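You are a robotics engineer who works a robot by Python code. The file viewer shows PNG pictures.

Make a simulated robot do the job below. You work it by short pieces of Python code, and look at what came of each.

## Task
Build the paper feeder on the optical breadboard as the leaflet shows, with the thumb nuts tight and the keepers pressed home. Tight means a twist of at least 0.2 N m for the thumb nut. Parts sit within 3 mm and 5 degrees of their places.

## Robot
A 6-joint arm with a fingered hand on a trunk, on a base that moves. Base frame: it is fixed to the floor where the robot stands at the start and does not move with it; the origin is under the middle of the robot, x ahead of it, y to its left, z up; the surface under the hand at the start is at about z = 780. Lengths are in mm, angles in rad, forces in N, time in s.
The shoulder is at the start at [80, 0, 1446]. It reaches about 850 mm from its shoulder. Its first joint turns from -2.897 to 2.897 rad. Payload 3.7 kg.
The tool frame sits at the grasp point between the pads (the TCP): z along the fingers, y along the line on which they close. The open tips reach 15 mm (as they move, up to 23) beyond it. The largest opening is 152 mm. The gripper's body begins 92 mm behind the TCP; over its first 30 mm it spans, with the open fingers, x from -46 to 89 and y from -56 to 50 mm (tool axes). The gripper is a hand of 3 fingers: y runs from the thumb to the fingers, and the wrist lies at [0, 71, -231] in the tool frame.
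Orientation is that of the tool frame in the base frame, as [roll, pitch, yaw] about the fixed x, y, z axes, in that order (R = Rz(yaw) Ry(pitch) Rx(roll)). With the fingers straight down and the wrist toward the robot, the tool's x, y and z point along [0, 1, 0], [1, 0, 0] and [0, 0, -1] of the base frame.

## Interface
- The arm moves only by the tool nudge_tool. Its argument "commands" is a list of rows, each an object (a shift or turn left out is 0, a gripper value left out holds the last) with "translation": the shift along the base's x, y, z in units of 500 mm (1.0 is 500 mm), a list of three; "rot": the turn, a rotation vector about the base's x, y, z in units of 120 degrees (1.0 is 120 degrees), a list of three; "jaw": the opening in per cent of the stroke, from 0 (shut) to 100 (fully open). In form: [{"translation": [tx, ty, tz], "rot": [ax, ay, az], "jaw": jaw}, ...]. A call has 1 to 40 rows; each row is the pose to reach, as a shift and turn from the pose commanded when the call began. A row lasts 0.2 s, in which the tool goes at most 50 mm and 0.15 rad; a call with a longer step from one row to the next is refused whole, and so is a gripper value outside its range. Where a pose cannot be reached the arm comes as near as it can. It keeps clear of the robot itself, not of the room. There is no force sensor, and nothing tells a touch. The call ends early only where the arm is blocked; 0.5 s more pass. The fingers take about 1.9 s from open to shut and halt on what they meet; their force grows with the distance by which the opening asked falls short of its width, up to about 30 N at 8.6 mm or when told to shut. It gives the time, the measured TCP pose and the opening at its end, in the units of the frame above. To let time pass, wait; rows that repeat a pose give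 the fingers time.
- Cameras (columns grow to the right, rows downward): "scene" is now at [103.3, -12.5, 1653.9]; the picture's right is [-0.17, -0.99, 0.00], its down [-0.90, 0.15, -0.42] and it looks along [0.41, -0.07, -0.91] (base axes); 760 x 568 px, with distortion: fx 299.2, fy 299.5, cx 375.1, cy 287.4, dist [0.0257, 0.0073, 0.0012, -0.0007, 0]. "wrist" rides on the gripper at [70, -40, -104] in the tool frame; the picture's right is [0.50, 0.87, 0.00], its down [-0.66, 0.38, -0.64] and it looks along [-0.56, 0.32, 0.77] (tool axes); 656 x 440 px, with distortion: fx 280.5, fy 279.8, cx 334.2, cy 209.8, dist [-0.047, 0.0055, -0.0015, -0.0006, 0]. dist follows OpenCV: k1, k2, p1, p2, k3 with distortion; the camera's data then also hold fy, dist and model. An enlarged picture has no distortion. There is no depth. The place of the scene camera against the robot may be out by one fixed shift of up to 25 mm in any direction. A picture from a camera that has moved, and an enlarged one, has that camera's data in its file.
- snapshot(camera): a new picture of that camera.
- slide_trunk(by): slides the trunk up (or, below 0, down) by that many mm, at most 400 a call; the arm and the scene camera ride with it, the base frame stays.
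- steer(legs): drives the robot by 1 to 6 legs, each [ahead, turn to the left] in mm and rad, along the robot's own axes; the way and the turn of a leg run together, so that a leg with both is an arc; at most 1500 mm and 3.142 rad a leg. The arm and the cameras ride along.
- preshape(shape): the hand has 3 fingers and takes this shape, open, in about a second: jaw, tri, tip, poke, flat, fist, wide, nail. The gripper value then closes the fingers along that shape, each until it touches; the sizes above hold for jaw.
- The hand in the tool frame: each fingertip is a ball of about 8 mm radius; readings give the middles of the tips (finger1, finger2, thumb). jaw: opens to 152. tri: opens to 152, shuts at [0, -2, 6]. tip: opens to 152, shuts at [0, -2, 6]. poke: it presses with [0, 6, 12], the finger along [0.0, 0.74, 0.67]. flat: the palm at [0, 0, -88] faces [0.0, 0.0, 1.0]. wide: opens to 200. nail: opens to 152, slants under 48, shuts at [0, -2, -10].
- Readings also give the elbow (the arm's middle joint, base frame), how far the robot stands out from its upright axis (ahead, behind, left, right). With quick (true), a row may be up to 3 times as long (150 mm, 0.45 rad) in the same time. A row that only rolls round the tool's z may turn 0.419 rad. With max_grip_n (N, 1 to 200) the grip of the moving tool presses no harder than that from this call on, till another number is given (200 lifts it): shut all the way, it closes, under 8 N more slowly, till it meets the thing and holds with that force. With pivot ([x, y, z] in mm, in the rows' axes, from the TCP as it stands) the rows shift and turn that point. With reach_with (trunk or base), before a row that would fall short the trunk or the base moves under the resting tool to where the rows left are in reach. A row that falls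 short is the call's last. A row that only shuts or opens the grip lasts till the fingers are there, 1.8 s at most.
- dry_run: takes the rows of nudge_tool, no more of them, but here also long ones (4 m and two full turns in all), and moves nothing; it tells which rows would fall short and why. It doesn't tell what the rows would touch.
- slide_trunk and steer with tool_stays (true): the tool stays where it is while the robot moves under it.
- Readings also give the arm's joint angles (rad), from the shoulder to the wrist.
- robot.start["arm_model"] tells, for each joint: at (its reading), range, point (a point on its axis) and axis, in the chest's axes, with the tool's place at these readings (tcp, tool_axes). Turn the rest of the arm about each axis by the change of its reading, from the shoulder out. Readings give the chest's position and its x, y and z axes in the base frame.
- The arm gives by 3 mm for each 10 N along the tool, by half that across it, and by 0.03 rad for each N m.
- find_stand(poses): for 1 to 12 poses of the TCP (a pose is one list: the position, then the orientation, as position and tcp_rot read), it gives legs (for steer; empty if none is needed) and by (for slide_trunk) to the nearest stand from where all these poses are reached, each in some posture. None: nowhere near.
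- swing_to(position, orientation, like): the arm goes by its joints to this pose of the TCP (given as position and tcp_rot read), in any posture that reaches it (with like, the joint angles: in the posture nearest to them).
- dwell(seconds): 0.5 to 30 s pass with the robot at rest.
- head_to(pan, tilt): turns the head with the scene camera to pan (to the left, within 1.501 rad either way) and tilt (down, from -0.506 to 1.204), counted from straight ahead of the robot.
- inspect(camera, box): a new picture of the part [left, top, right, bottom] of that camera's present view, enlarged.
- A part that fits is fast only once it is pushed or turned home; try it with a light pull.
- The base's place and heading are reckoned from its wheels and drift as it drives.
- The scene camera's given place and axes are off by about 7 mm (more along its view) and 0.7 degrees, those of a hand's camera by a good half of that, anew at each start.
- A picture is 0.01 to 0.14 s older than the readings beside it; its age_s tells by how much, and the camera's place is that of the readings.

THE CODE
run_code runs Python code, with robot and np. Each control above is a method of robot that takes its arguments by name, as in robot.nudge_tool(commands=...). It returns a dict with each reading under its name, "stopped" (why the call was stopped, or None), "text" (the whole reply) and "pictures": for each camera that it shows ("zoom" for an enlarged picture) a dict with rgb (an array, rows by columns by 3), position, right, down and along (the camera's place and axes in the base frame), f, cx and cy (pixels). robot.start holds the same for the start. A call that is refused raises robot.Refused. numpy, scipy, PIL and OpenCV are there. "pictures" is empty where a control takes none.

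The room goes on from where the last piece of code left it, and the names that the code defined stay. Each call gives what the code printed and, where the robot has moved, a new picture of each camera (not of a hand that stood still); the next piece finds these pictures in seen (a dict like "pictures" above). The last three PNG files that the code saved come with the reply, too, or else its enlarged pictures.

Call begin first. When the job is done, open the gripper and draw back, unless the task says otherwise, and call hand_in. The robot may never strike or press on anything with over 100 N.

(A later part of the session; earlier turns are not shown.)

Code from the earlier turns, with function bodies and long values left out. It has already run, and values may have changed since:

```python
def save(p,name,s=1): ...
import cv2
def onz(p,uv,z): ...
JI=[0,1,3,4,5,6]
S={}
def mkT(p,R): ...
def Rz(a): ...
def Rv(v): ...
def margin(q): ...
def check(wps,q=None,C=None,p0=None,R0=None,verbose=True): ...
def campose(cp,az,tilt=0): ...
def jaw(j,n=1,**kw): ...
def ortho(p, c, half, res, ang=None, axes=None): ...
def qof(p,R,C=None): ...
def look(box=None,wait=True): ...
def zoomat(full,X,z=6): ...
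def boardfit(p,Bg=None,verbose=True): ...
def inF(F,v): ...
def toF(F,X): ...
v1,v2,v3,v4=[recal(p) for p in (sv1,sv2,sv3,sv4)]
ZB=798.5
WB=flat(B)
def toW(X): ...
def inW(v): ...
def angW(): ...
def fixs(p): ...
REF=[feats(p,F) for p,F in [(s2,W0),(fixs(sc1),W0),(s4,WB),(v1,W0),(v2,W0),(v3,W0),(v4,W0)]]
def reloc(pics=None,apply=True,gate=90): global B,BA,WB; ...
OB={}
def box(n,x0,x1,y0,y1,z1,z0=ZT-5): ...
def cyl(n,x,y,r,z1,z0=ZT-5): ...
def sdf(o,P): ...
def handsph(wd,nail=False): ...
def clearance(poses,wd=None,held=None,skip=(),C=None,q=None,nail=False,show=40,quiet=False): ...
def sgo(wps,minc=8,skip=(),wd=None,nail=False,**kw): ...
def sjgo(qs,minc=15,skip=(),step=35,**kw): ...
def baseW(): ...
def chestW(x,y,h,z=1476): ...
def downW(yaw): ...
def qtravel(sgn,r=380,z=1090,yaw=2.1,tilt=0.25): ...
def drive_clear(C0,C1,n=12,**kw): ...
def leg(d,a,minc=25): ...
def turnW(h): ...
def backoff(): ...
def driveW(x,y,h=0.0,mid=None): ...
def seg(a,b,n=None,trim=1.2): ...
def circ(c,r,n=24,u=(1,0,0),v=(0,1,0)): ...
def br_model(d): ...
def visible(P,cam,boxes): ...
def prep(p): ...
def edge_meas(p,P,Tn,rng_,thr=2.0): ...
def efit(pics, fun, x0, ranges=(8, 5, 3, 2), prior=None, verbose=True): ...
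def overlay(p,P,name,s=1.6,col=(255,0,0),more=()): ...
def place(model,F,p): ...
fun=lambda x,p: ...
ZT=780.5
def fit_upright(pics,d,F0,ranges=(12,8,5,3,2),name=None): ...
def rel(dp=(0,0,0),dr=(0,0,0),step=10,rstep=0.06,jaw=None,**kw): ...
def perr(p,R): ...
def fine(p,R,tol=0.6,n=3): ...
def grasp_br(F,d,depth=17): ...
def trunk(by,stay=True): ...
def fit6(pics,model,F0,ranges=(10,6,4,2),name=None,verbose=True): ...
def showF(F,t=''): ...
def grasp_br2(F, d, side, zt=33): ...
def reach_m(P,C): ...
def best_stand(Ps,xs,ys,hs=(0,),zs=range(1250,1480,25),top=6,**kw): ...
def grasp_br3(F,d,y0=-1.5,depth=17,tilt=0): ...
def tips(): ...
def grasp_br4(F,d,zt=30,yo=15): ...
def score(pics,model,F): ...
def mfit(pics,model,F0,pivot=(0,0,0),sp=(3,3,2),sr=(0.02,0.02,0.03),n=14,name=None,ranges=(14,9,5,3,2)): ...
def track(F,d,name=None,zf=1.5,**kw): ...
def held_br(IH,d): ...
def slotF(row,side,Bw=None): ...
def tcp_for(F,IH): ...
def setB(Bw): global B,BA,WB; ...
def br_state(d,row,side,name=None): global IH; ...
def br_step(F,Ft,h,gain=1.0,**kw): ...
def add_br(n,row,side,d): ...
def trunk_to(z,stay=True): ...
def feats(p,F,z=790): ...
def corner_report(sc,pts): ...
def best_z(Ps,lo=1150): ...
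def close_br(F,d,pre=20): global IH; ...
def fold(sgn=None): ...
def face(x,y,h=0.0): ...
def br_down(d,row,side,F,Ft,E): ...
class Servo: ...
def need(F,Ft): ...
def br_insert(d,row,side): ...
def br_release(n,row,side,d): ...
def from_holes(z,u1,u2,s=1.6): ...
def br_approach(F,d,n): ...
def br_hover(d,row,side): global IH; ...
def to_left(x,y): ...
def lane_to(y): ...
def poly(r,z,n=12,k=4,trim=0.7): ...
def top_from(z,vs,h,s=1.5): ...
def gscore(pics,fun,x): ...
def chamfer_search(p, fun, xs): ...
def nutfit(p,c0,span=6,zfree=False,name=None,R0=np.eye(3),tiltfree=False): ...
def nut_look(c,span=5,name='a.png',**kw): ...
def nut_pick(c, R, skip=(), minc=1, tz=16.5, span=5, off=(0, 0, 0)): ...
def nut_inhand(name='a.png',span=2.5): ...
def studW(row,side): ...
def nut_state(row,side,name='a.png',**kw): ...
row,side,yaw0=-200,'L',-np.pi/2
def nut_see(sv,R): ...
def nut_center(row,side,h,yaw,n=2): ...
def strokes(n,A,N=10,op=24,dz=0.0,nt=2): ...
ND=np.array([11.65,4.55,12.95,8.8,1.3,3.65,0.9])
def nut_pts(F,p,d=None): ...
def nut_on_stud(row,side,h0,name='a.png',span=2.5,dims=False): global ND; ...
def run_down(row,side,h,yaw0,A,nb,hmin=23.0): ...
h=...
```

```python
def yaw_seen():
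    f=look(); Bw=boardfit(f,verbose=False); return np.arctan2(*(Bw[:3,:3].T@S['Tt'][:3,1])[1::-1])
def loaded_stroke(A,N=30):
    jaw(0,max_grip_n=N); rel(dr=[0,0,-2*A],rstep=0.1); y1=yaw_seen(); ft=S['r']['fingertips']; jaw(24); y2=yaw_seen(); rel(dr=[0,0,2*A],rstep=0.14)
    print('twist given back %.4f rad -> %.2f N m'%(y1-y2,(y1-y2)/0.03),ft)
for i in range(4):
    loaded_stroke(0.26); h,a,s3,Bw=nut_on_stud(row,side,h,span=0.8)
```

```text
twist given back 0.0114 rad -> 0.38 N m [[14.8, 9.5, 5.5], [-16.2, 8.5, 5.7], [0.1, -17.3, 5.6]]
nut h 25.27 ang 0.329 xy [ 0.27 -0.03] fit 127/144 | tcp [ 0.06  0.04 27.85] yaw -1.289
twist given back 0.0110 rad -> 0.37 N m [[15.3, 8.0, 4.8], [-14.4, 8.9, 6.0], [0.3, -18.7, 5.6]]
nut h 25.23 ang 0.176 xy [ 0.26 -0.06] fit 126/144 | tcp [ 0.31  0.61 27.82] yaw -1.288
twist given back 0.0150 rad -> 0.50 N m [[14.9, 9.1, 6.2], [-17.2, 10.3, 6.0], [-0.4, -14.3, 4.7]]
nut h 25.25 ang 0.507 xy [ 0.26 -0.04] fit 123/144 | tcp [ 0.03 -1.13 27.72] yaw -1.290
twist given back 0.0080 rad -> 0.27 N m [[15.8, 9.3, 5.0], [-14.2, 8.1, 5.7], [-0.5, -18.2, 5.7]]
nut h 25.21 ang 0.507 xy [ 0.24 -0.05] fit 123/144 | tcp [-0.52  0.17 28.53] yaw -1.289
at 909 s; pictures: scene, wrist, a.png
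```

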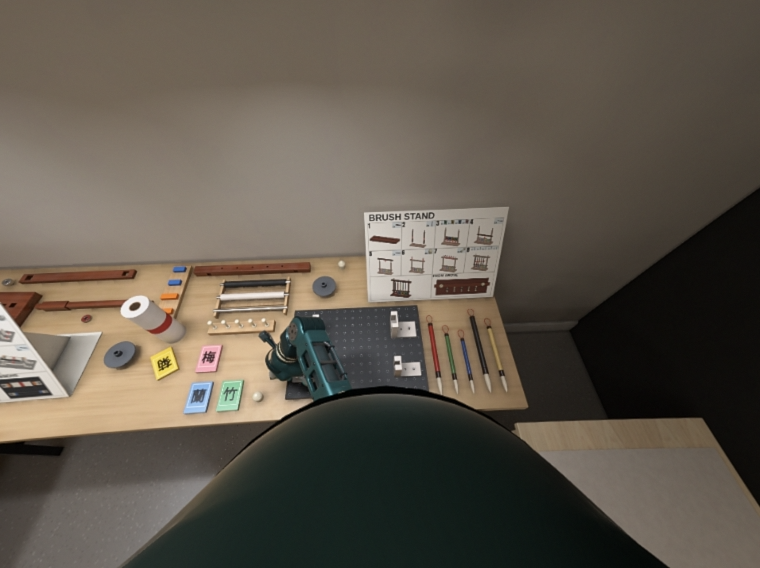

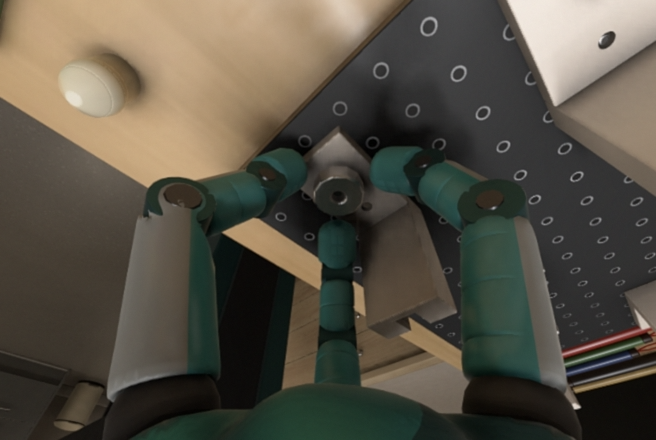

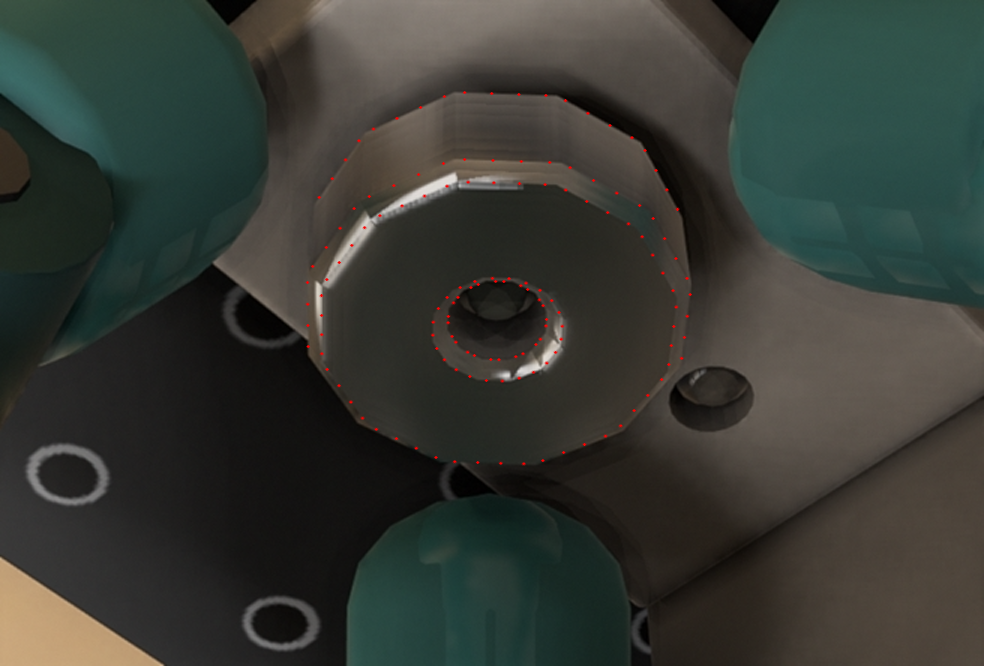

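```python
NH=15.0; S['held']=None; S.pop('nih'); cyl('SLs',-200,-25,13,ZB+25.3)
nut_center(row,side,h,yaw0,1); sgo([(S['p']+[0,0,110],S['R'])],minc=0,skip=['SLs','SLf']); 
cyl('nut4',-104,1213,13,796); cyl('bear2',-86,1058,13,789)
def search(Pf,opts,stands,skip,top=5,wd=40,zs=range(1300,1480,25),want=25):
    out=[]
    for o in opts:
        Ps=Pf(*o)
        for stn in stands:
            for z in zs:
                C=chestW(*stn,z); m=min(reach_m(P,C)[0] for P in Ps)
                if m>0.1: out.append((m,o,stn,z))
    out.sort(key=lambda a:-a[0]); res=[]
    for m,o,stn,z in out[:400]:
        c=clearance(Pf(*o),C=chestW(*stn,z),wd=wd,skip=skip,quiet=True); res.append((min(c,want)/want+min(m,0.4),m,c,o,stn,z))
    res.sort(key=lambda a:-a[0])
    for r_ in res[:top]: print('m %.2f c %.0f'%r_[1:3],np.round(r_[3],2),np.round(r_[4],2),r_[5],end='  '); clearance(Pf(*r_[3]),C=chestW(*r_[4],r_[5]),wd=wd,skip=skip,show=25)
    return res
def tiltR(yaw,t,dirh=0):
    # tool down with its tip leaning toward heading dirh by t
    a=angW()+dirh; return Rv(np.array([np.sin(a),-np.cos(a),0])*t)@downW(yaw)
def nutP(x,y): return lambda yaw,t,dh=0: [(inW([x,y,ZT+11+dz])-6*tiltR(yaw,t,dh)[:,2],tiltR(yaw,t,dh)) for dz in (0,60)]
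print('nut4'); r4=search(nutP(-104,1213),[(y,0) for y in np.arange(-2.6,-0.9,0.2)],[(-520,975,1.5),(-560,975,1.5),(-450,930,0),(-400,930,0)],['table','nut4'],top=3)
print('nut1'); r1=search(nutP(192,1255),[(y,t) for y in list(np.arange(-2.8,-1.3,0.2))+list(np.arange(2.2,3.4,0.2)) for t in (0.1,0.2,0.3)],[(-330,950,0),(-290,950,0),(-300,950,0.3)],['table','nut1'],top=5)
print('nut2'); r2=search(nutP(173,966),[(y,t) for y in list(np.arange(-2.8,-1.3,0.2))+list(np.arange(1.4,3.4,0.2)) for t in (0,0.1,0.2)],[(-330,950,0),(-290,950,0),(-290,970,0.3),(-260,970,0)],['table','nut2'],top=5)
```

```text
clear: SL 13(f21@0), board 29(f10@0)
nut4
m 0.23 c 3 [-2.6  0. ] [-450  930    0] 1475  clear: post2 3(th1@0)
m 0.22 c 3 [-2.6  0. ] [-450  930    0] 1400  clear: post2 3(th1@0)
m 0.22 c 3 [-2.6  0. ] [-450  930    0] 1450  clear: post2 3(th1@0)
nut1
m 0.58 c -5 [3.  0.3] [-330  950    0] 1350  clear: plate -5(f11@0), leaf1 -2(fore@1), wall -1(th2@0), post2 -1(f21@0), desk2 13(f20@0)
m 0.50 c -5 [3.  0.3] [-330  950    0] 1375  clear: plate -5(f11@0), wall -1(th2@0), post2 -1(f21@0), leaf1 7(fore@1), desk2 13(f20@0)
m 0.47 c -5 [3.  0.3] [-300.   950.     0.3] 1400  clear: plate -5(f11@0), wall -1(th2@0), post2 -1(f21@0), leaf1 8(fore@1), desk2 13(f20@0)
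m 0.47 c -5 [3.  0.3] [-300.   950.     0.3] 1375  clear: plate -5(f11@0), leaf1 -1(fore@1), wall -1(th2@0), post2 -1(f21@0), desk2 13(f20@0)
m 0.39 c -5 [3.  0.3] [-300.   950.     0.3] 1425  clear: plate -5(f11@0), wall -1(th2@0), post2 -1(f21@0), desk2 13(f20@0), leaf1 19(fore@1)
nut2
m 0.35 c -15 [2.8 0. ] [-330  950    0] 1475  clear: plate -15(f10@0), leaf1 -11(fore@0), bar2 0(th0@0), wall 3(th2@0)
m 0.40 c -16 [-1.4  0.1] [-290  950    0] 1475  clear: plate -16(f20@0), wall -5(cam@0), bar2 1(f10@0), leaf1 12(fore@1)
m 0.41 c -16 [1.4 0.1] [-290.   970.     0.3] 1475  clear: plate -16(f10@0), bar2 -4(th0@0), wall 9(f22@0), leaf1 13(fore@1)
m 0.36 c -16 [1.4 0.1] [-290  950    0] 1475  clear: plate -16(f10@0), bar2 -4(th0@0), wall 9(f22@0), leaf1 15(fore@1)
m 0.44 c -17 [1.8 0. ] [-330  950    0] 1425  clear: plate -17(f10@0), leaf1 -17(fore@1), bar2 -14(th0@0), wall 15(f22@0)
at 912 s; pictures: scene, wrist
```

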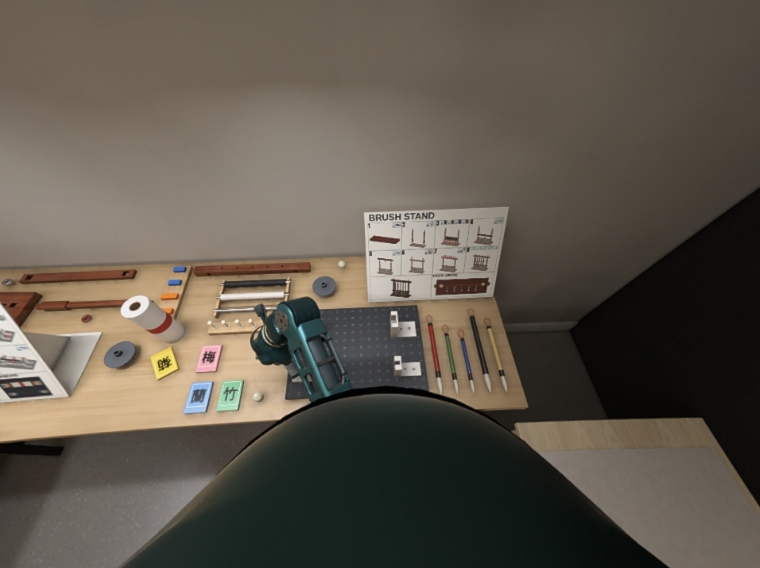

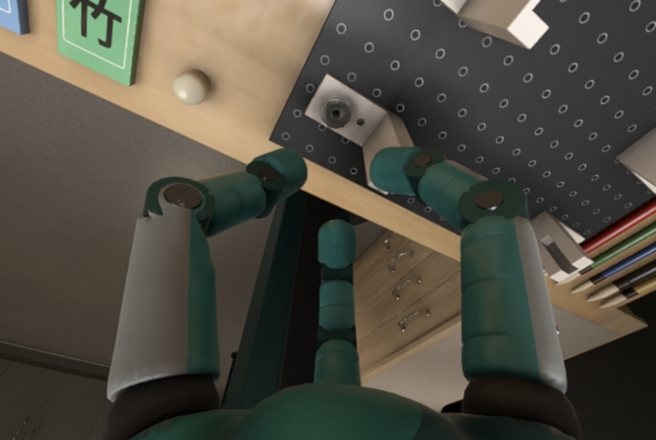

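```python
trunk_to(1476,False); backoff(); fold(1); to_left(-500,975); jaw(100)
def camW(x,y,z,az,tilt=0): return campose(inW([x,y,z]),angW()+az,tilt)
for az in (-0.9,-1.3,-1.7,-2.2):
    P=camW(-20,1190,1150,az,0.0); q=qof(*P); print(az,toW(P[0]).round(),None if q is None else (q[JI],round(margin(q),2))); clearance([P])
for yaw in (2.0,2.4,2.8):
    P=(inW([60,1200,1020]),tiltR(yaw,0.3)); q=qof(*P); print(yaw,None if q is None else (q[JI],round(margin(q),2))); clearance([P])
```

```text
clear: 
reloc: 239 of 787, turn -0.0099, shift [-3.53 -8.45] at [-46. 306.] spread [158. 259.]
reloc: 93 of 522, turn 0.0012, shift [ -4.51 -33.66] at [  46. 1144.] spread [151. 136.]
[-495.35  798.7     1.45]
reloc: 57 of 209, turn -0.0039, shift [ 1.02 -8.8 ] at [  49. 1222.] spread [134.  61.]
base W [-500.39  977.09    1.6 ]
-0.9 [ -17. 1185. 1018.] (array([ 0.98,  0.31,  1.44, -0.97, -1.02, -2.71]), np.float64(0.29))
clear: 
-1.3 [ -19. 1184. 1018.] (array([ 0.95,  0.55,  1.04, -1.16, -1.33, -2.34]), np.float64(0.66))
clear: 
-1.7 [ -21. 1184. 1018.] None
clear: 
-2.2 [ -24. 1186. 1018.] None
clear: 
2.0 (array([ 1.17,  0.7 ,  0.99, -0.83, -1.45, -1.47]), np.float64(0.56))
clear: 
2.4 (array([ 1.18,  0.59,  1.16, -0.79, -1.23, -1.84]), np.float64(0.77))
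clear: 
2.8 (array([ 1.22,  0.52,  1.29, -0.62, -1.02, -2.27]), np.float64(0.73))
clear:
at 940 s; pictures: scene, wrist
```

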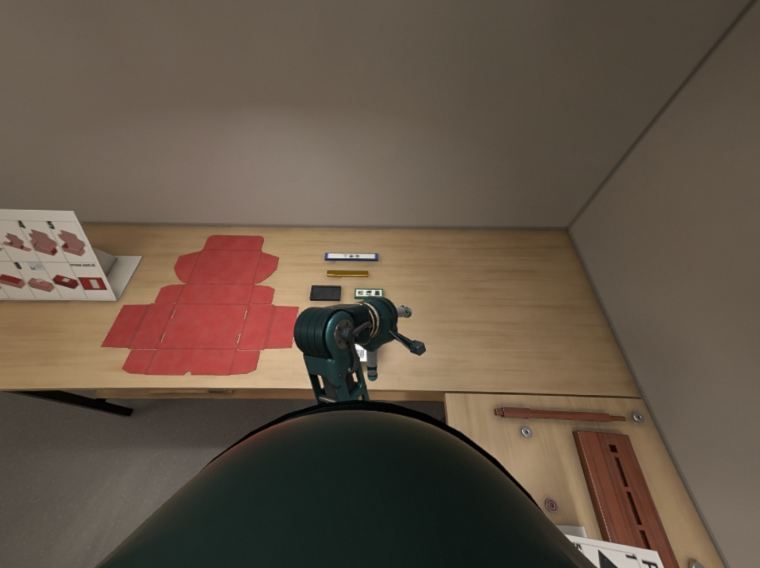

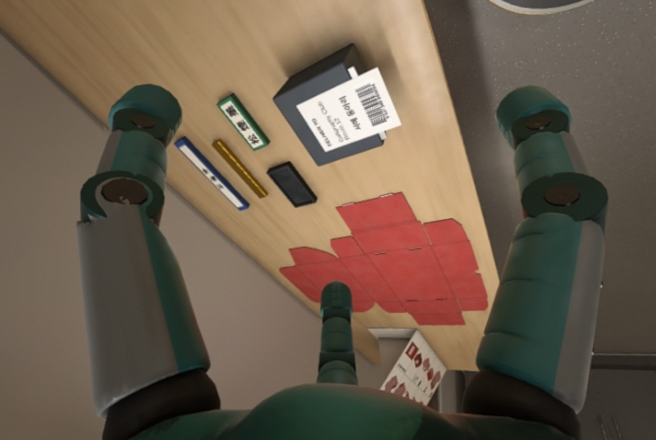

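```python
P0=(inW([-170,1200,1050]),tiltR(2.6,0.25)); P1=camW(70,1170,1130,-0.9,0.0); check([P0,P1]); sgo([P0,P1]); g1=look(); reloc([g1]); g1z=zoomat(g1,inW([170,1220,790]),2.5); g1y=zoomat(g1,inW([173,966,790]),3)
P2=(inW([70,1150,960]),tiltR(2.7,0.1)); check([P2]); sgo([P2]); g2=look(); g2z=zoomat(g2,inW([170,1240,790]),2.5)
def grid(p,c,half,res,z,name=None,stepmm=20):
    im,P,uv=ortho(p,inW([c[0],c[1],z]),half,res,ang=angW()); im=im.copy(); hx,hy=(half,half) if np.isscalar(half) else half
    for x in np.arange(np.ceil((c[0]-hy)/stepmm)*stepmm,c[0]+hy,stepmm):
        r=int(round((c[0]+hy-x)/res)); im[r,::3]=(0,255,255); cv2.putText(im,'%d'%x,(2,r-2),0,0.4,(255,255,0),1)
    for y in np.arange(np.ceil((c[1]-hx)/stepmm)*stepmm,c[1]+hx,stepmm):
        k=int(round((c[1]+hx-y)/res)); im[::3,min(k,im.shape[1]-1)]=(0,255,255); cv2.putText(im,'%d'%y,(k+2,12),0,0.4,(255,255,0),1)
    if name: save(im,name)
    return im
save(np.hstack([grid(g1z,(170,1240),80,0.25,800),grid(g2z,(170,1240),80,0.25,800)]),'a.png'); save(np.hstack([grid(g1y,(170,966),80,0.25,800),grid(v4,(170,966),80,0.25,800) if False else grid(g1,(170,966),80,0.25,ZT)]),'b.png'); save(g1,'c.png',1.5); print(toW(g1['position']),toW(g2['position']))
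```

```text
wp [ 538.  697. 1050.] q [ 0.89  0.04  2.15 -0.81 -1.65 -2.15] marg 0.06 elbow [ 225.  660. 1135.] wrist [ 435.  761. 1258.]
wp [765. 603. 998.] q [ 1.13  0.55  0.97 -1.06 -0.78 -2.56] marg 0.40 elbow [ 384.  683. 1202.] wrist [ 638.  738. 1152.]
margin 0.06 jump 0.10
clear: 
reloc: 10 of 102, turn 0.0113, shift [ 8.33 11.54] at [ 137. 1146.] spread [ 63. 140.]
wp [758. 589. 960.] q [ 1.34  0.68  0.85 -0.56 -0.94 -2.23] marg 0.47 elbow [ 421.  639. 1229.] wrist [ 681.  640. 1183.]
margin 0.47 jump 0.03
clear: 
[  70.16 1171.82 1131.45] [  69.2  1062.74 1067.08]
at 948 s; pictures: scene, wrist, a.png, b.png, c.png
```

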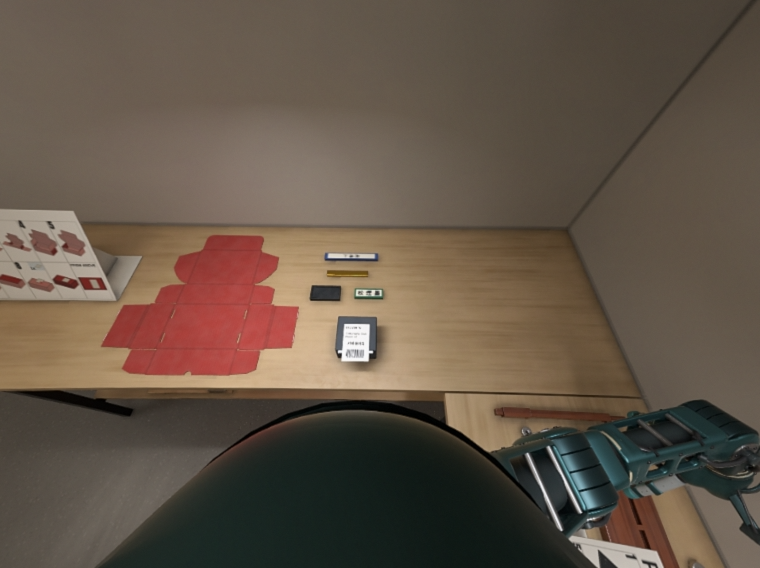

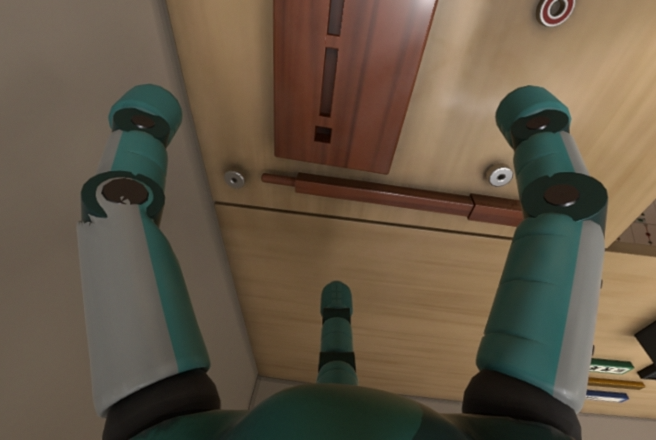

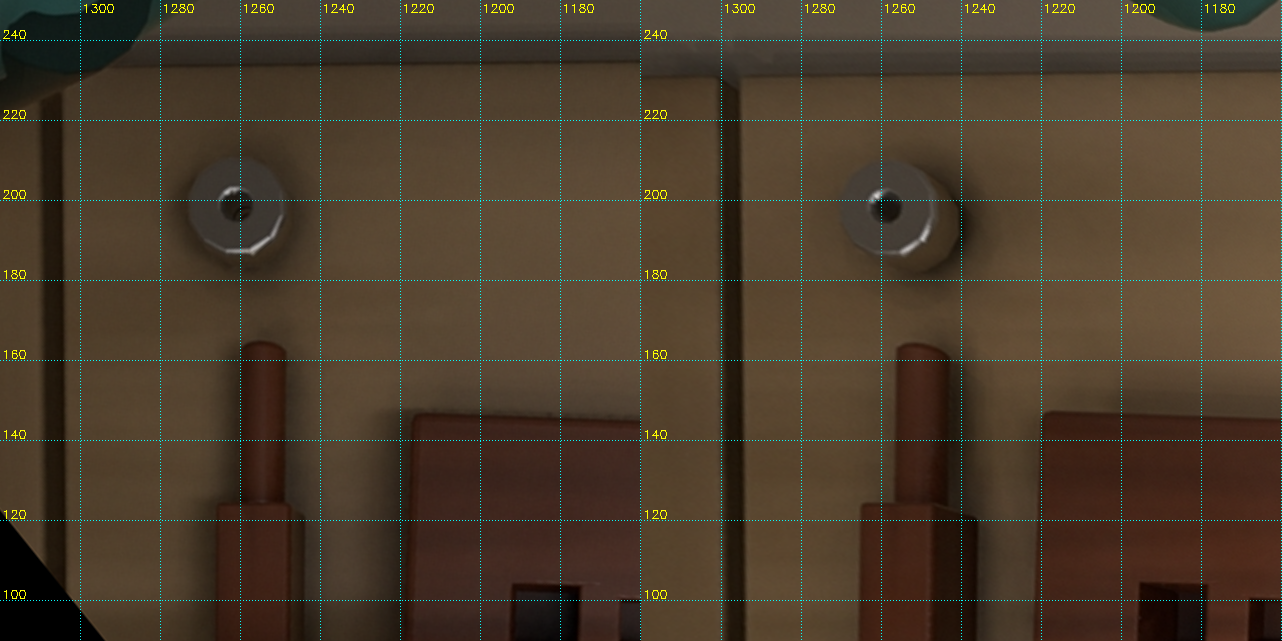

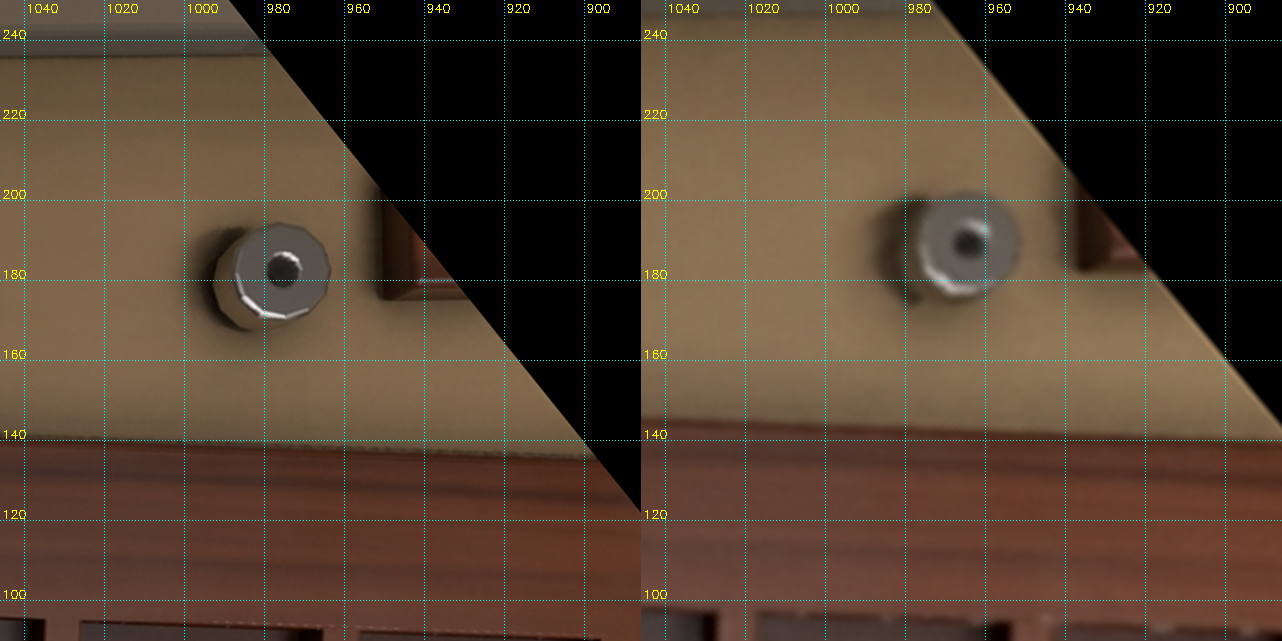

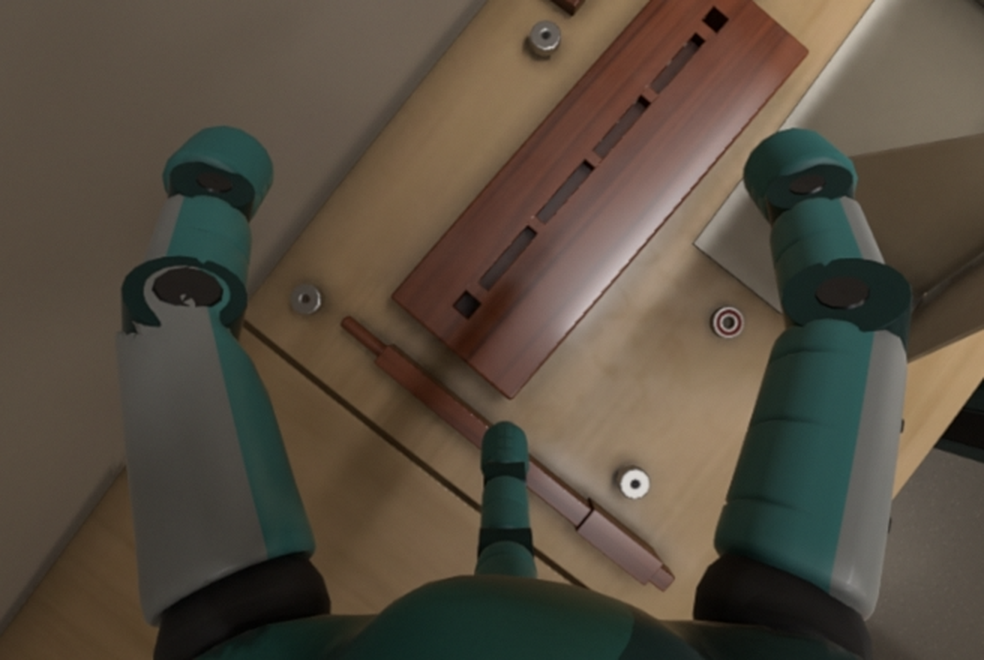

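```python
for n,uv,z in [('plate corner',(392,297),808),('plate c2',(512,399),808),('plate c3',(808,50),808),('nut4',(635,484),795.5),('nut1',(307,299),795.5),('nut2',(545,35),795.5),('bear2',(727,322),788.5),('leaf foot',(694,244),782),('post thick',(594,501),805),('post thick2',(575,527),805),('post end',(675,578),800)]:
    print(n,toW(onz(g1,np.array(uv)/1.5,z)).round())
WB=WB@mkT([8,5,0],np.eye(3)); B=WB.copy(); B[2,3]=ZB
REF.append(feats(g1,WB)); REF.append(feats(fixs(seen['scene']),WB))
OB['plate']=('b',mkT([70,1030,790],Rz(-0.03)),np.array([61,182,18])); box('tenon',115,159,1244,1257,797); box('post2',-185,116,1240,1268,805); box('bar2',174,212,585,934,796); box('desk2',-1800,238,1306,2000,ZT+1,ZT-35)
cyl('nut1',192,1256,13,795.5); cyl('nut2',175,968,13,795.5)
def handsph(wd,nail=False):
    t=(wd-26)/126; ch=np.array([[8+wd/2,6],[36+44.5*t,-13-5.5*t],[53+17*t,-43-8*t],[36,-90]])
    if nail and wd<50: ch=np.array([[8+wd/2,-10.5],[31+wd/2,-18],[56+wd/4,-47],[36,-90]])
    out=[];nm=[]
    for az,n in [(30,'f1'),(150,'f2'),(-90,'th')]:
        c,s_=np.cos(np.radians(az)),np.sin(np.radians(az))
        for i,(ra,rb) in enumerate([(8,9.5),(9.5,10.5),(10.5,12)]):
            for u in [0,0.25,0.5,0.75]:
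                r,z=ch[i]+(ch[i+1]-ch[i])*u; out.append([r*c,r*s_,z,ra+(rb-ra)*u]); nm.append(n+str(i))
    out+=[[0,0,-112,50],[0,5,-145,48],[0,26,-177,48],[0,71,-231,54],[76,-44,-110,15],[55,-32,-125,14]]; nm+=['palm','palm','wrist','wrist','cam','cam']
    return np.array(out),nm
c4=onz(g1,np.array([635,484])/1.5,795.5); print(toW(c4)); cyl('nut4',*toW(c4)[:2],13,795.5)
jaw(40); sgo([(inW([-60,1200,980]),tiltR(2.3,0.05)),(c4+[0,0,95],downW(1.9))]); R=downW(1.75)
zc=best_z([(c4+[0,0,2],R),(c4+[0,0,50],R)]); trunk_to(zc); clearance([(c4+[0,0,2],R)],wd=40); Fn=nut_look(c4,8)
```

```text
plate corner [ 143. 1215.  808.]
plate c2 [  22. 1218.  808.]
plate c3 [ 11. 854. 808.]
nut4 [-102. 1212.  795.]
nut1 [ 199. 1261.  795.]
nut2 [184. 973. 795.]
bear2 [ -80. 1061.  788.]
leaf foot [ -20. 1025.  782.]
post thick [ -80. 1242.  805.]
post thick2 [ -82. 1267.  805.]
post end [-176. 1252.  800.]
[-109.71 1207.31  795.5 ]
clear: 
trunk best 1416 0.27
clear: post2 -1(f21@0), table 2(f10@0), nut4 7(th0@0)
nut W [-109.09 1207.65  795.5 ] ang 0.354 tilt [-0.  0.] fit 100/152
at 954 s; pictures: scene, wrist, a.png
```

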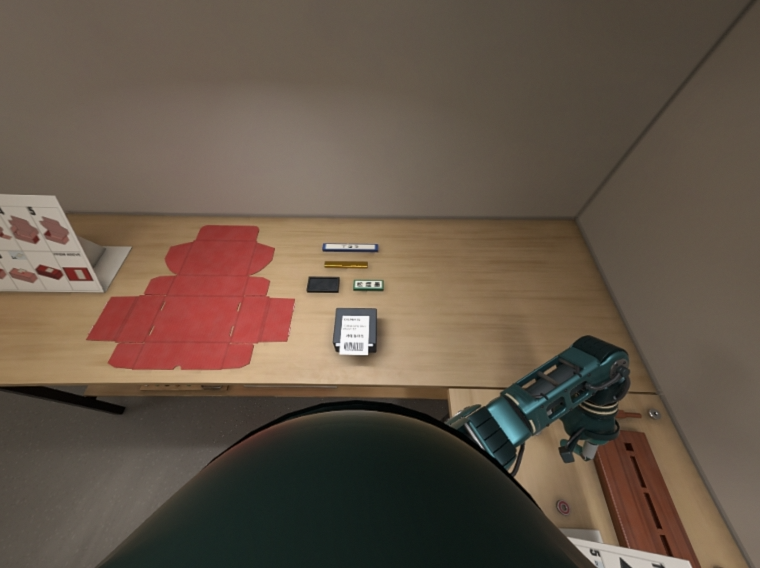

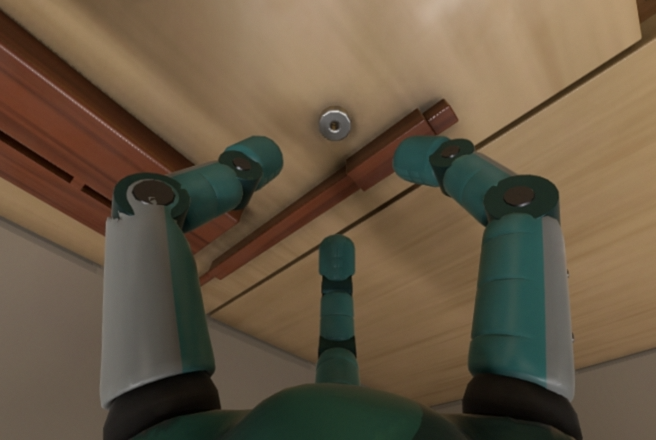

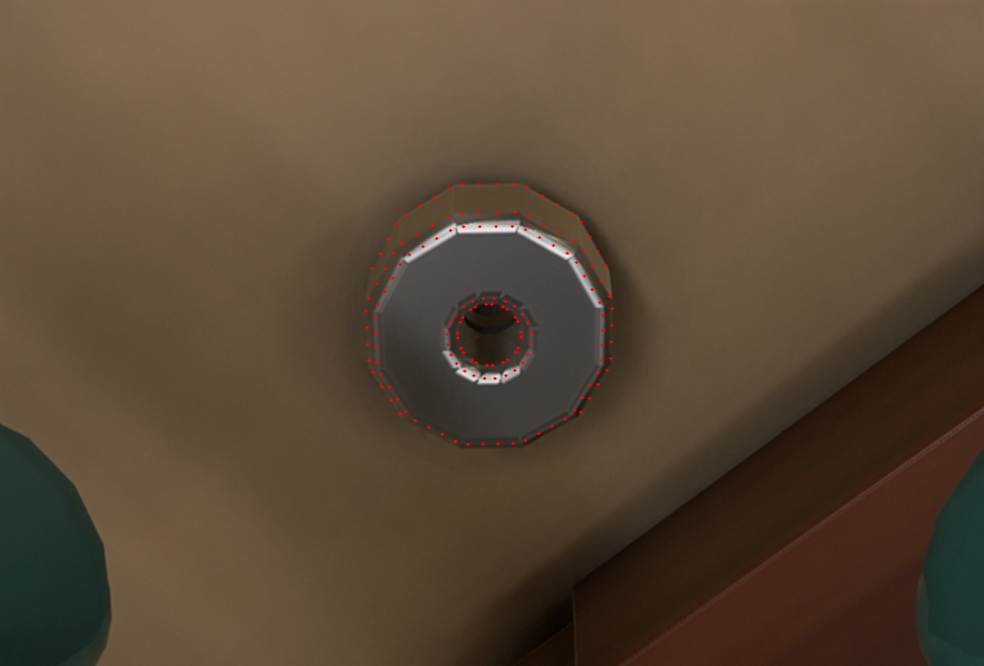

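```python
box('post2',-185,116,1237,1266,805)
def nut_pick(c,R,skip=(),minc=1,tz=17.0,span=5,off=(0,0,0),op=24,up=45):
    G=lambda c: c+[0,0,tz-6-NH]-6*R[:,2]+off
    jaw(op,max_grip_n=10); sgo([(G(c)+[0,0,up],R),(G(c)+[0,0,24],R)],skip=skip,minc=minc); Fn=nut_look(c,span); c=Fn[:3,3].copy()
    rel(*perr(G(c)+[0,0,20],R)); sv=Servo(); Fn=nut_look(c,2); c=Fn[:3,3].copy(); sv.see(*perr(G(c),R)); sv.move([0,0,16]); Fn=nut_look(c,2); c=Fn[:3,3].copy(); sv.see(*perr(G(c),R)); sv.move(step=4)
    Fn=nut_look(c,2); print('left',*perr(G(Fn[:3,3]),R)); return Fn
def nut_lift(Fn):
    z0=toF(S['Tt'],Fn[:3,3])[2]; jaw(0,max_grip_n=10); tips(); rel([0,0,8],step=4); rel([0,0,27]); tips()
    S['nih']=np.array([0,0,z0-0.4]); f=look(); c=inF(S['Tt'],S['nih']); z=zoomat(f,c,5); F=nutfit(z,c,3.6,name='a.png',R0=S['Tt'][:3,:3]@np.diag([1,-1,-1.])); S['nih']=toF(S['Tt'],F[:3,3]); print('in hand',S['nih']); S['held']=np.array([[0,0,9,14]])
R=downW(1.6); c=Fn[:3,3]; trunk_to(best_z([(c+[0,0,2],R),(c+[0,0,50],R)])); clearance([(c+[0,0,2],R)],wd=37)
Fn=nut_pick(c,R,skip=['nut4']); nut_lift(Fn); OB.pop('nut4')
```

```text
trunk best 1410 0.19
clear: post2 1(f21@0), table 2(f10@0), nut4 5(f10@0)
clear: post2 12(f20@5), table 26(f10@5)
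nut W [-109.71 1207.14  795.02] ang 0.360 tilt [-0.  0.] fit 121/144
nut W [-109.28 1206.69  795.29] ang 0.360 tilt [-0.  0.] fit 117/144
nut W [-109.5  1206.82  795.64] ang 0.360 tilt [-0.  0.] fit 114/144
nut W [-110.01 1207.38  795.64] ang 0.359 tilt [0. 0.] fit 108/144
left [ 0.78  0.35 -0.74] [-0. -0. -0.]
20.8 [[16.5, 8.7, 6.0], [-17.8, 9.5, 6.1], [0.3, -17.9, 6.4]]
20.7 [[16.5, 8.7, 6.0], [-17.8, 9.5, 6.1], [0.3, -17.9, 6.4]]
nut W [-107.14 1208.37  829.97] ang 0.046 tilt [-0.  0.] fit 76/144
in hand [-0.73  0.83  2.34]
at 966 s; pictures: scene, wrist, a.png
```

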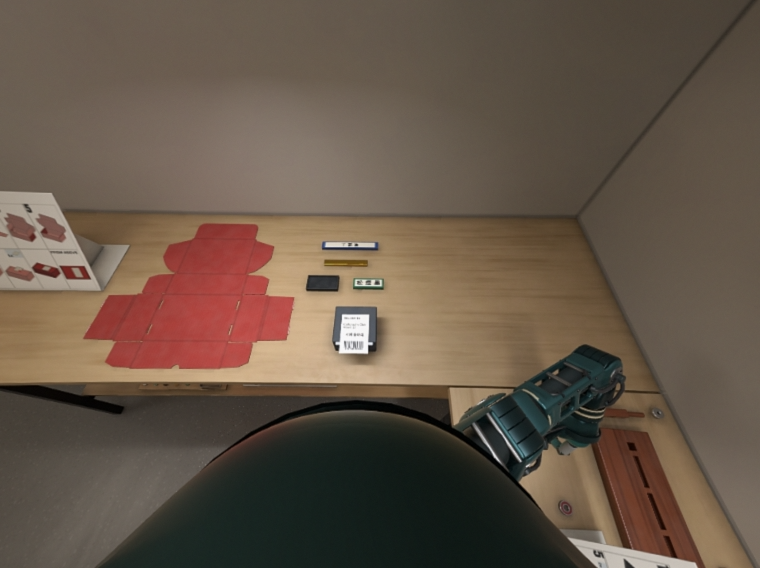

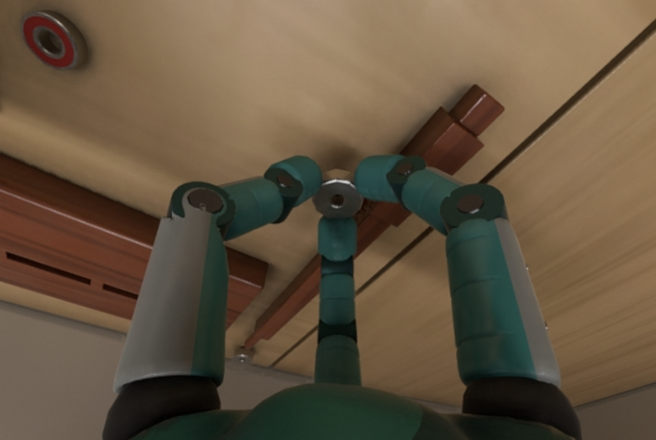

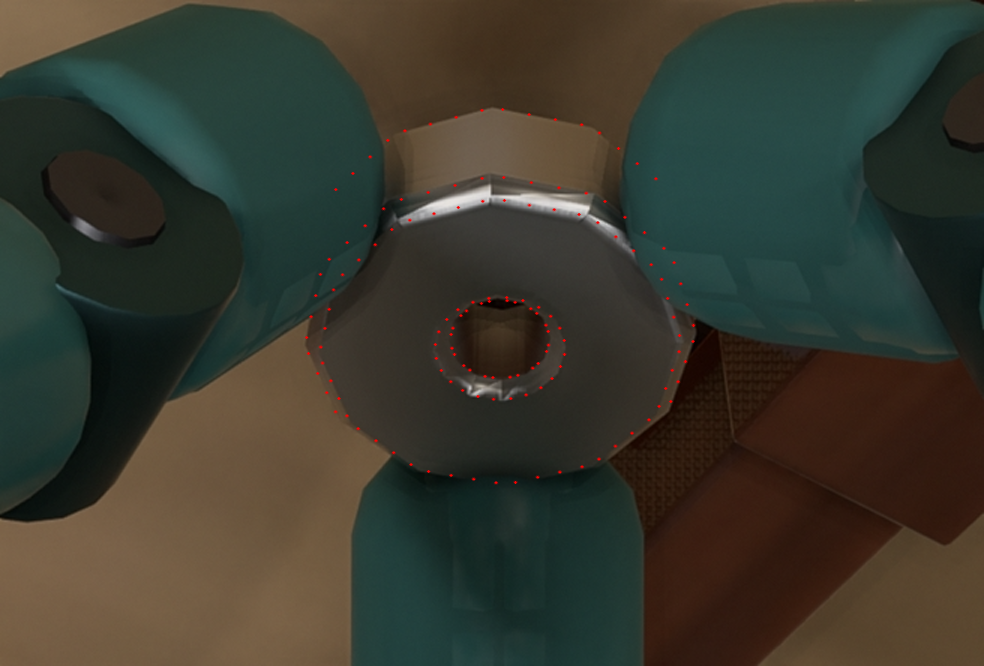

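```python
trunk_to(1476,False); sgo([(S['p']+[0,0,30],downW(1.7)),(inW([-170,1190,1010]),downW(2.3))],step=25,rstep=0.08); fold(1); lane_to(-120); face(-570,-120)
def nut_set(row,side,yaw0,A):
    f=look(); setB(boardfit(f)); s_=studW(row,side)
    zc=best_z([(inW(s_+[0,0,dz]),downW(yaw0+dy)) for dz in (4,25) for dy in (-A,A)]+[(inW(s_+[0,0,90]),downW(yaw0))])
    sgo([(inW(s_+[0,0,110]),downW(yaw0))]); trunk_to(zc); f=look(); setB(boardfit(f)); f=fine(inW(s_+[0,0,85]),downW(yaw0),n=1,tol=2); rel([0,0,-55],step=14)
    f=look(); c=inF(S['Tt'],S['nih']); z=zoomat(f,c,5); F=nutfit(z,c,3,R0=S['Tt'][:3,:3]@np.diag([1,-1,-1.])); S['nih']=toF(S['Tt'],F[:3,3])
    R=downW(yaw0+A*0.6); F,s3,e,ih=nut_state(row,side); rel(s3+[0,0,41]-F[:3,3],perr(S['p'],R)[1],step=4,rstep=0.06)
    sv=Servo()
    for i in range(3): F,s3,e,ih=nut_state(row,side); sv.see(s3-F[:3,3],perr(S['p'],R)[1]); sv.move([0,0,40.5])
    for h in (36,33,30,27.5):
        sv.move([0,0,h],step=1.5); F,s3,e,ih=nut_state(row,side); print('cmd',h)
        if e[2]>h+1.8 or np.linalg.norm(ih-S['nih'])>1.3: break
    return h
row,side,yaw0,A=-200,'R',np.pi/2,0.28
nut_set(row,side,yaw0,A)
```

```text
clear: 
clear: 
reloc: 464 of 1428, turn 0.0320, shift [ 6.52 45.17] at [-59. 171.] spread [138. 408.]
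reloc: 561 of 1551, turn -0.0005, shift [-2.79 -0.49] at [-55. 133.] spread [144. 416.]
base W [-567.08  -85.63   -0.02]
board: n 54 rms 0.10 shift [-0.23 -0.55 -1.01] rot [-1.38  0.52  0.17]
trunk best 1476 0.27
clear: 
board: n 75 rms 0.09 shift [-0.08 -0.03 -0.55] rot [-0.44  0.23 -0.71]
fine 1 [ 1.66 -1.23  1.82] [0.17 0.34 5.03]
nut W [-198.76 -348.21  847.33] ang 0.038 tilt [-0.  0.] fit 73/144
nut W [-198.81 -348.12  847.35] ang 0.038 tilt [-0.  0.] fit 74/144
   nut top rel. stud foot [ 0.65  1.92 49.48] in hand [-0.8   1.1   2.34] tcp [-0.16  0.82 51.82]
nut W [-200.59 -349.73  839.11] ang 0.000 tilt [-0.  0.] fit 67/144
   nut top rel. stud foot [-0.83  0.51 40.91] in hand [-0.81  1.1   2.34] tcp [-1.44 -0.72 43.25]
nut W [-199.74 -350.18  838.8 ] ang 0.053 tilt [ 0. -0.] fit 77/144
   nut top rel. stud foot [ 0.48 -0.12 40.64] in hand [-0.95  1.18  2.34] tcp [-0.26 -1.44 42.98]
nut W [-200.19 -350.09  837.55] ang 0.000 tilt [ 0. -0.] fit 65/144
   nut top rel. stud foot [-0.61  0.3  39.46] in hand [-0.81  1.1   2.34] tcp [-1.22 -0.92 41.8 ]
nut W [-200.34 -349.91  833.74] ang 0.044 tilt [-0. -0.] fit 75/144
   nut top rel. stud foot [-0.5   0.06 35.7 ] in hand [-0.73  1.05  2.34] tcp [-1.03 -1.08 38.05]
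cmd 36
nut W [-200.3  -350.39  831.42] ang 0.048 tilt [-0. -0.] fit 78/144
   nut top rel. stud foot [-0.46 -0.08 33.12] in hand [-0.72  1.06  2.34] tcp [-0.98 -1.22 35.47]
cmd 33
nut W [-200.13 -349.91  827.79] ang 0.056 tilt [-0.  0.] fit 81/144
   nut top rel. stud foot [-0.24  0.07 29.42] in hand [-0.74  1.1   2.34] tcp [-0.78 -1.12 31.77]
cmd 30
nut W [-199.88 -349.38  827.76] ang 0.054 tilt [ 0. -0.] fit 82/144
   nut top rel. stud foot [-0.2   0.11 29.3 ] in hand [-0.96  1.18  1.78] tcp [-0.94 -1.22 31.09]
cmd 27.5
at 1008 s; pictures: scene, wrist, a.png
```

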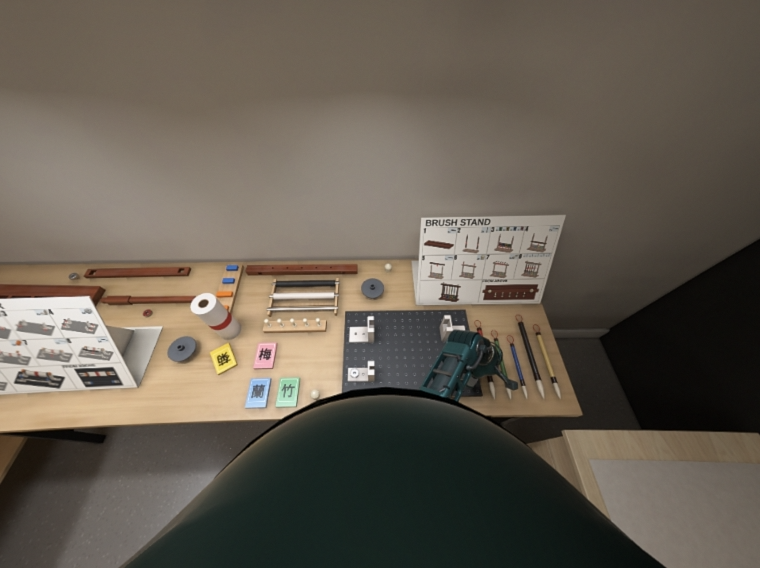

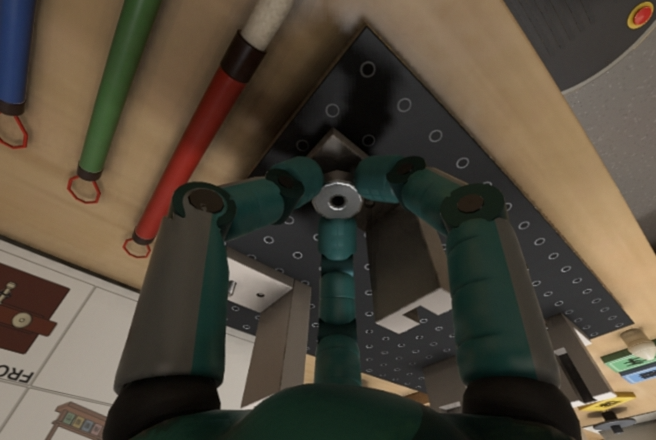

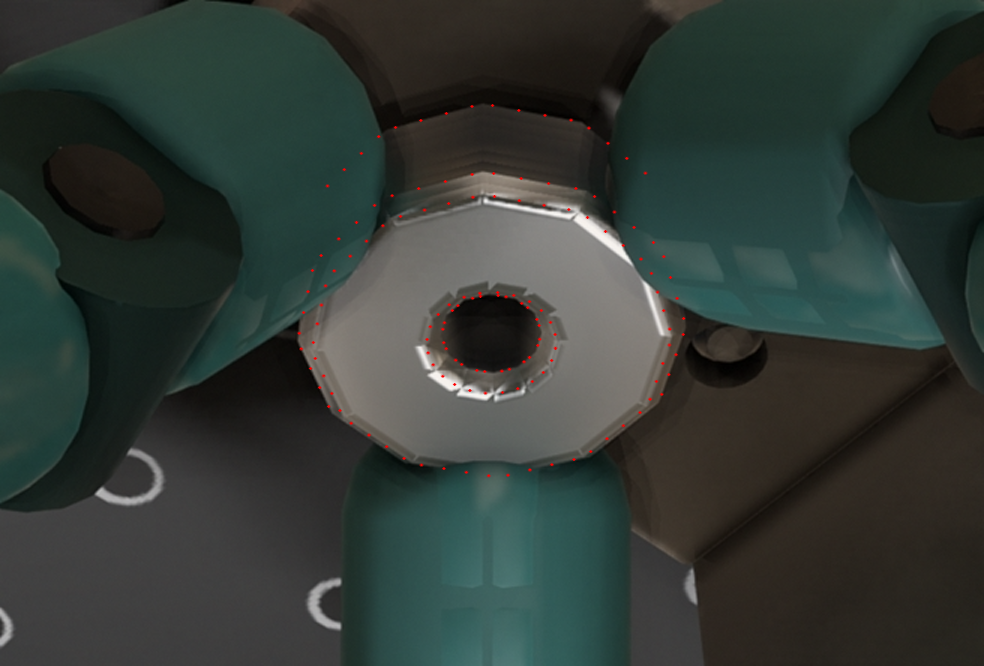

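```python
rel([0,0,1.0]); jaw(24); S['held']=None; h,a,s3,Bw=nut_on_stud(row,side,29.2,name='b.png')
nut_center(row,side,h,yaw0+A,2); h=run_down(row,side,h,yaw0,A,2)
```

```text
nut h 29.30 ang 0.230 xy [-0.12  0.11] fit 114/144 | tcp [-1.2  -0.43 30.01] yaw 1.745
nut h 28.55 ang 0.275 xy [-0.2   0.04] fit 119/144 | tcp [ 1.29  0.46 32.45] yaw 1.847
nut h 27.81 ang 0.163 xy [-0.22  0.02] fit 111/144 | tcp [-0.4   0.74 30.11] yaw 1.850
at 1083 s; pictures: scene, wrist, b.png, a.png
```

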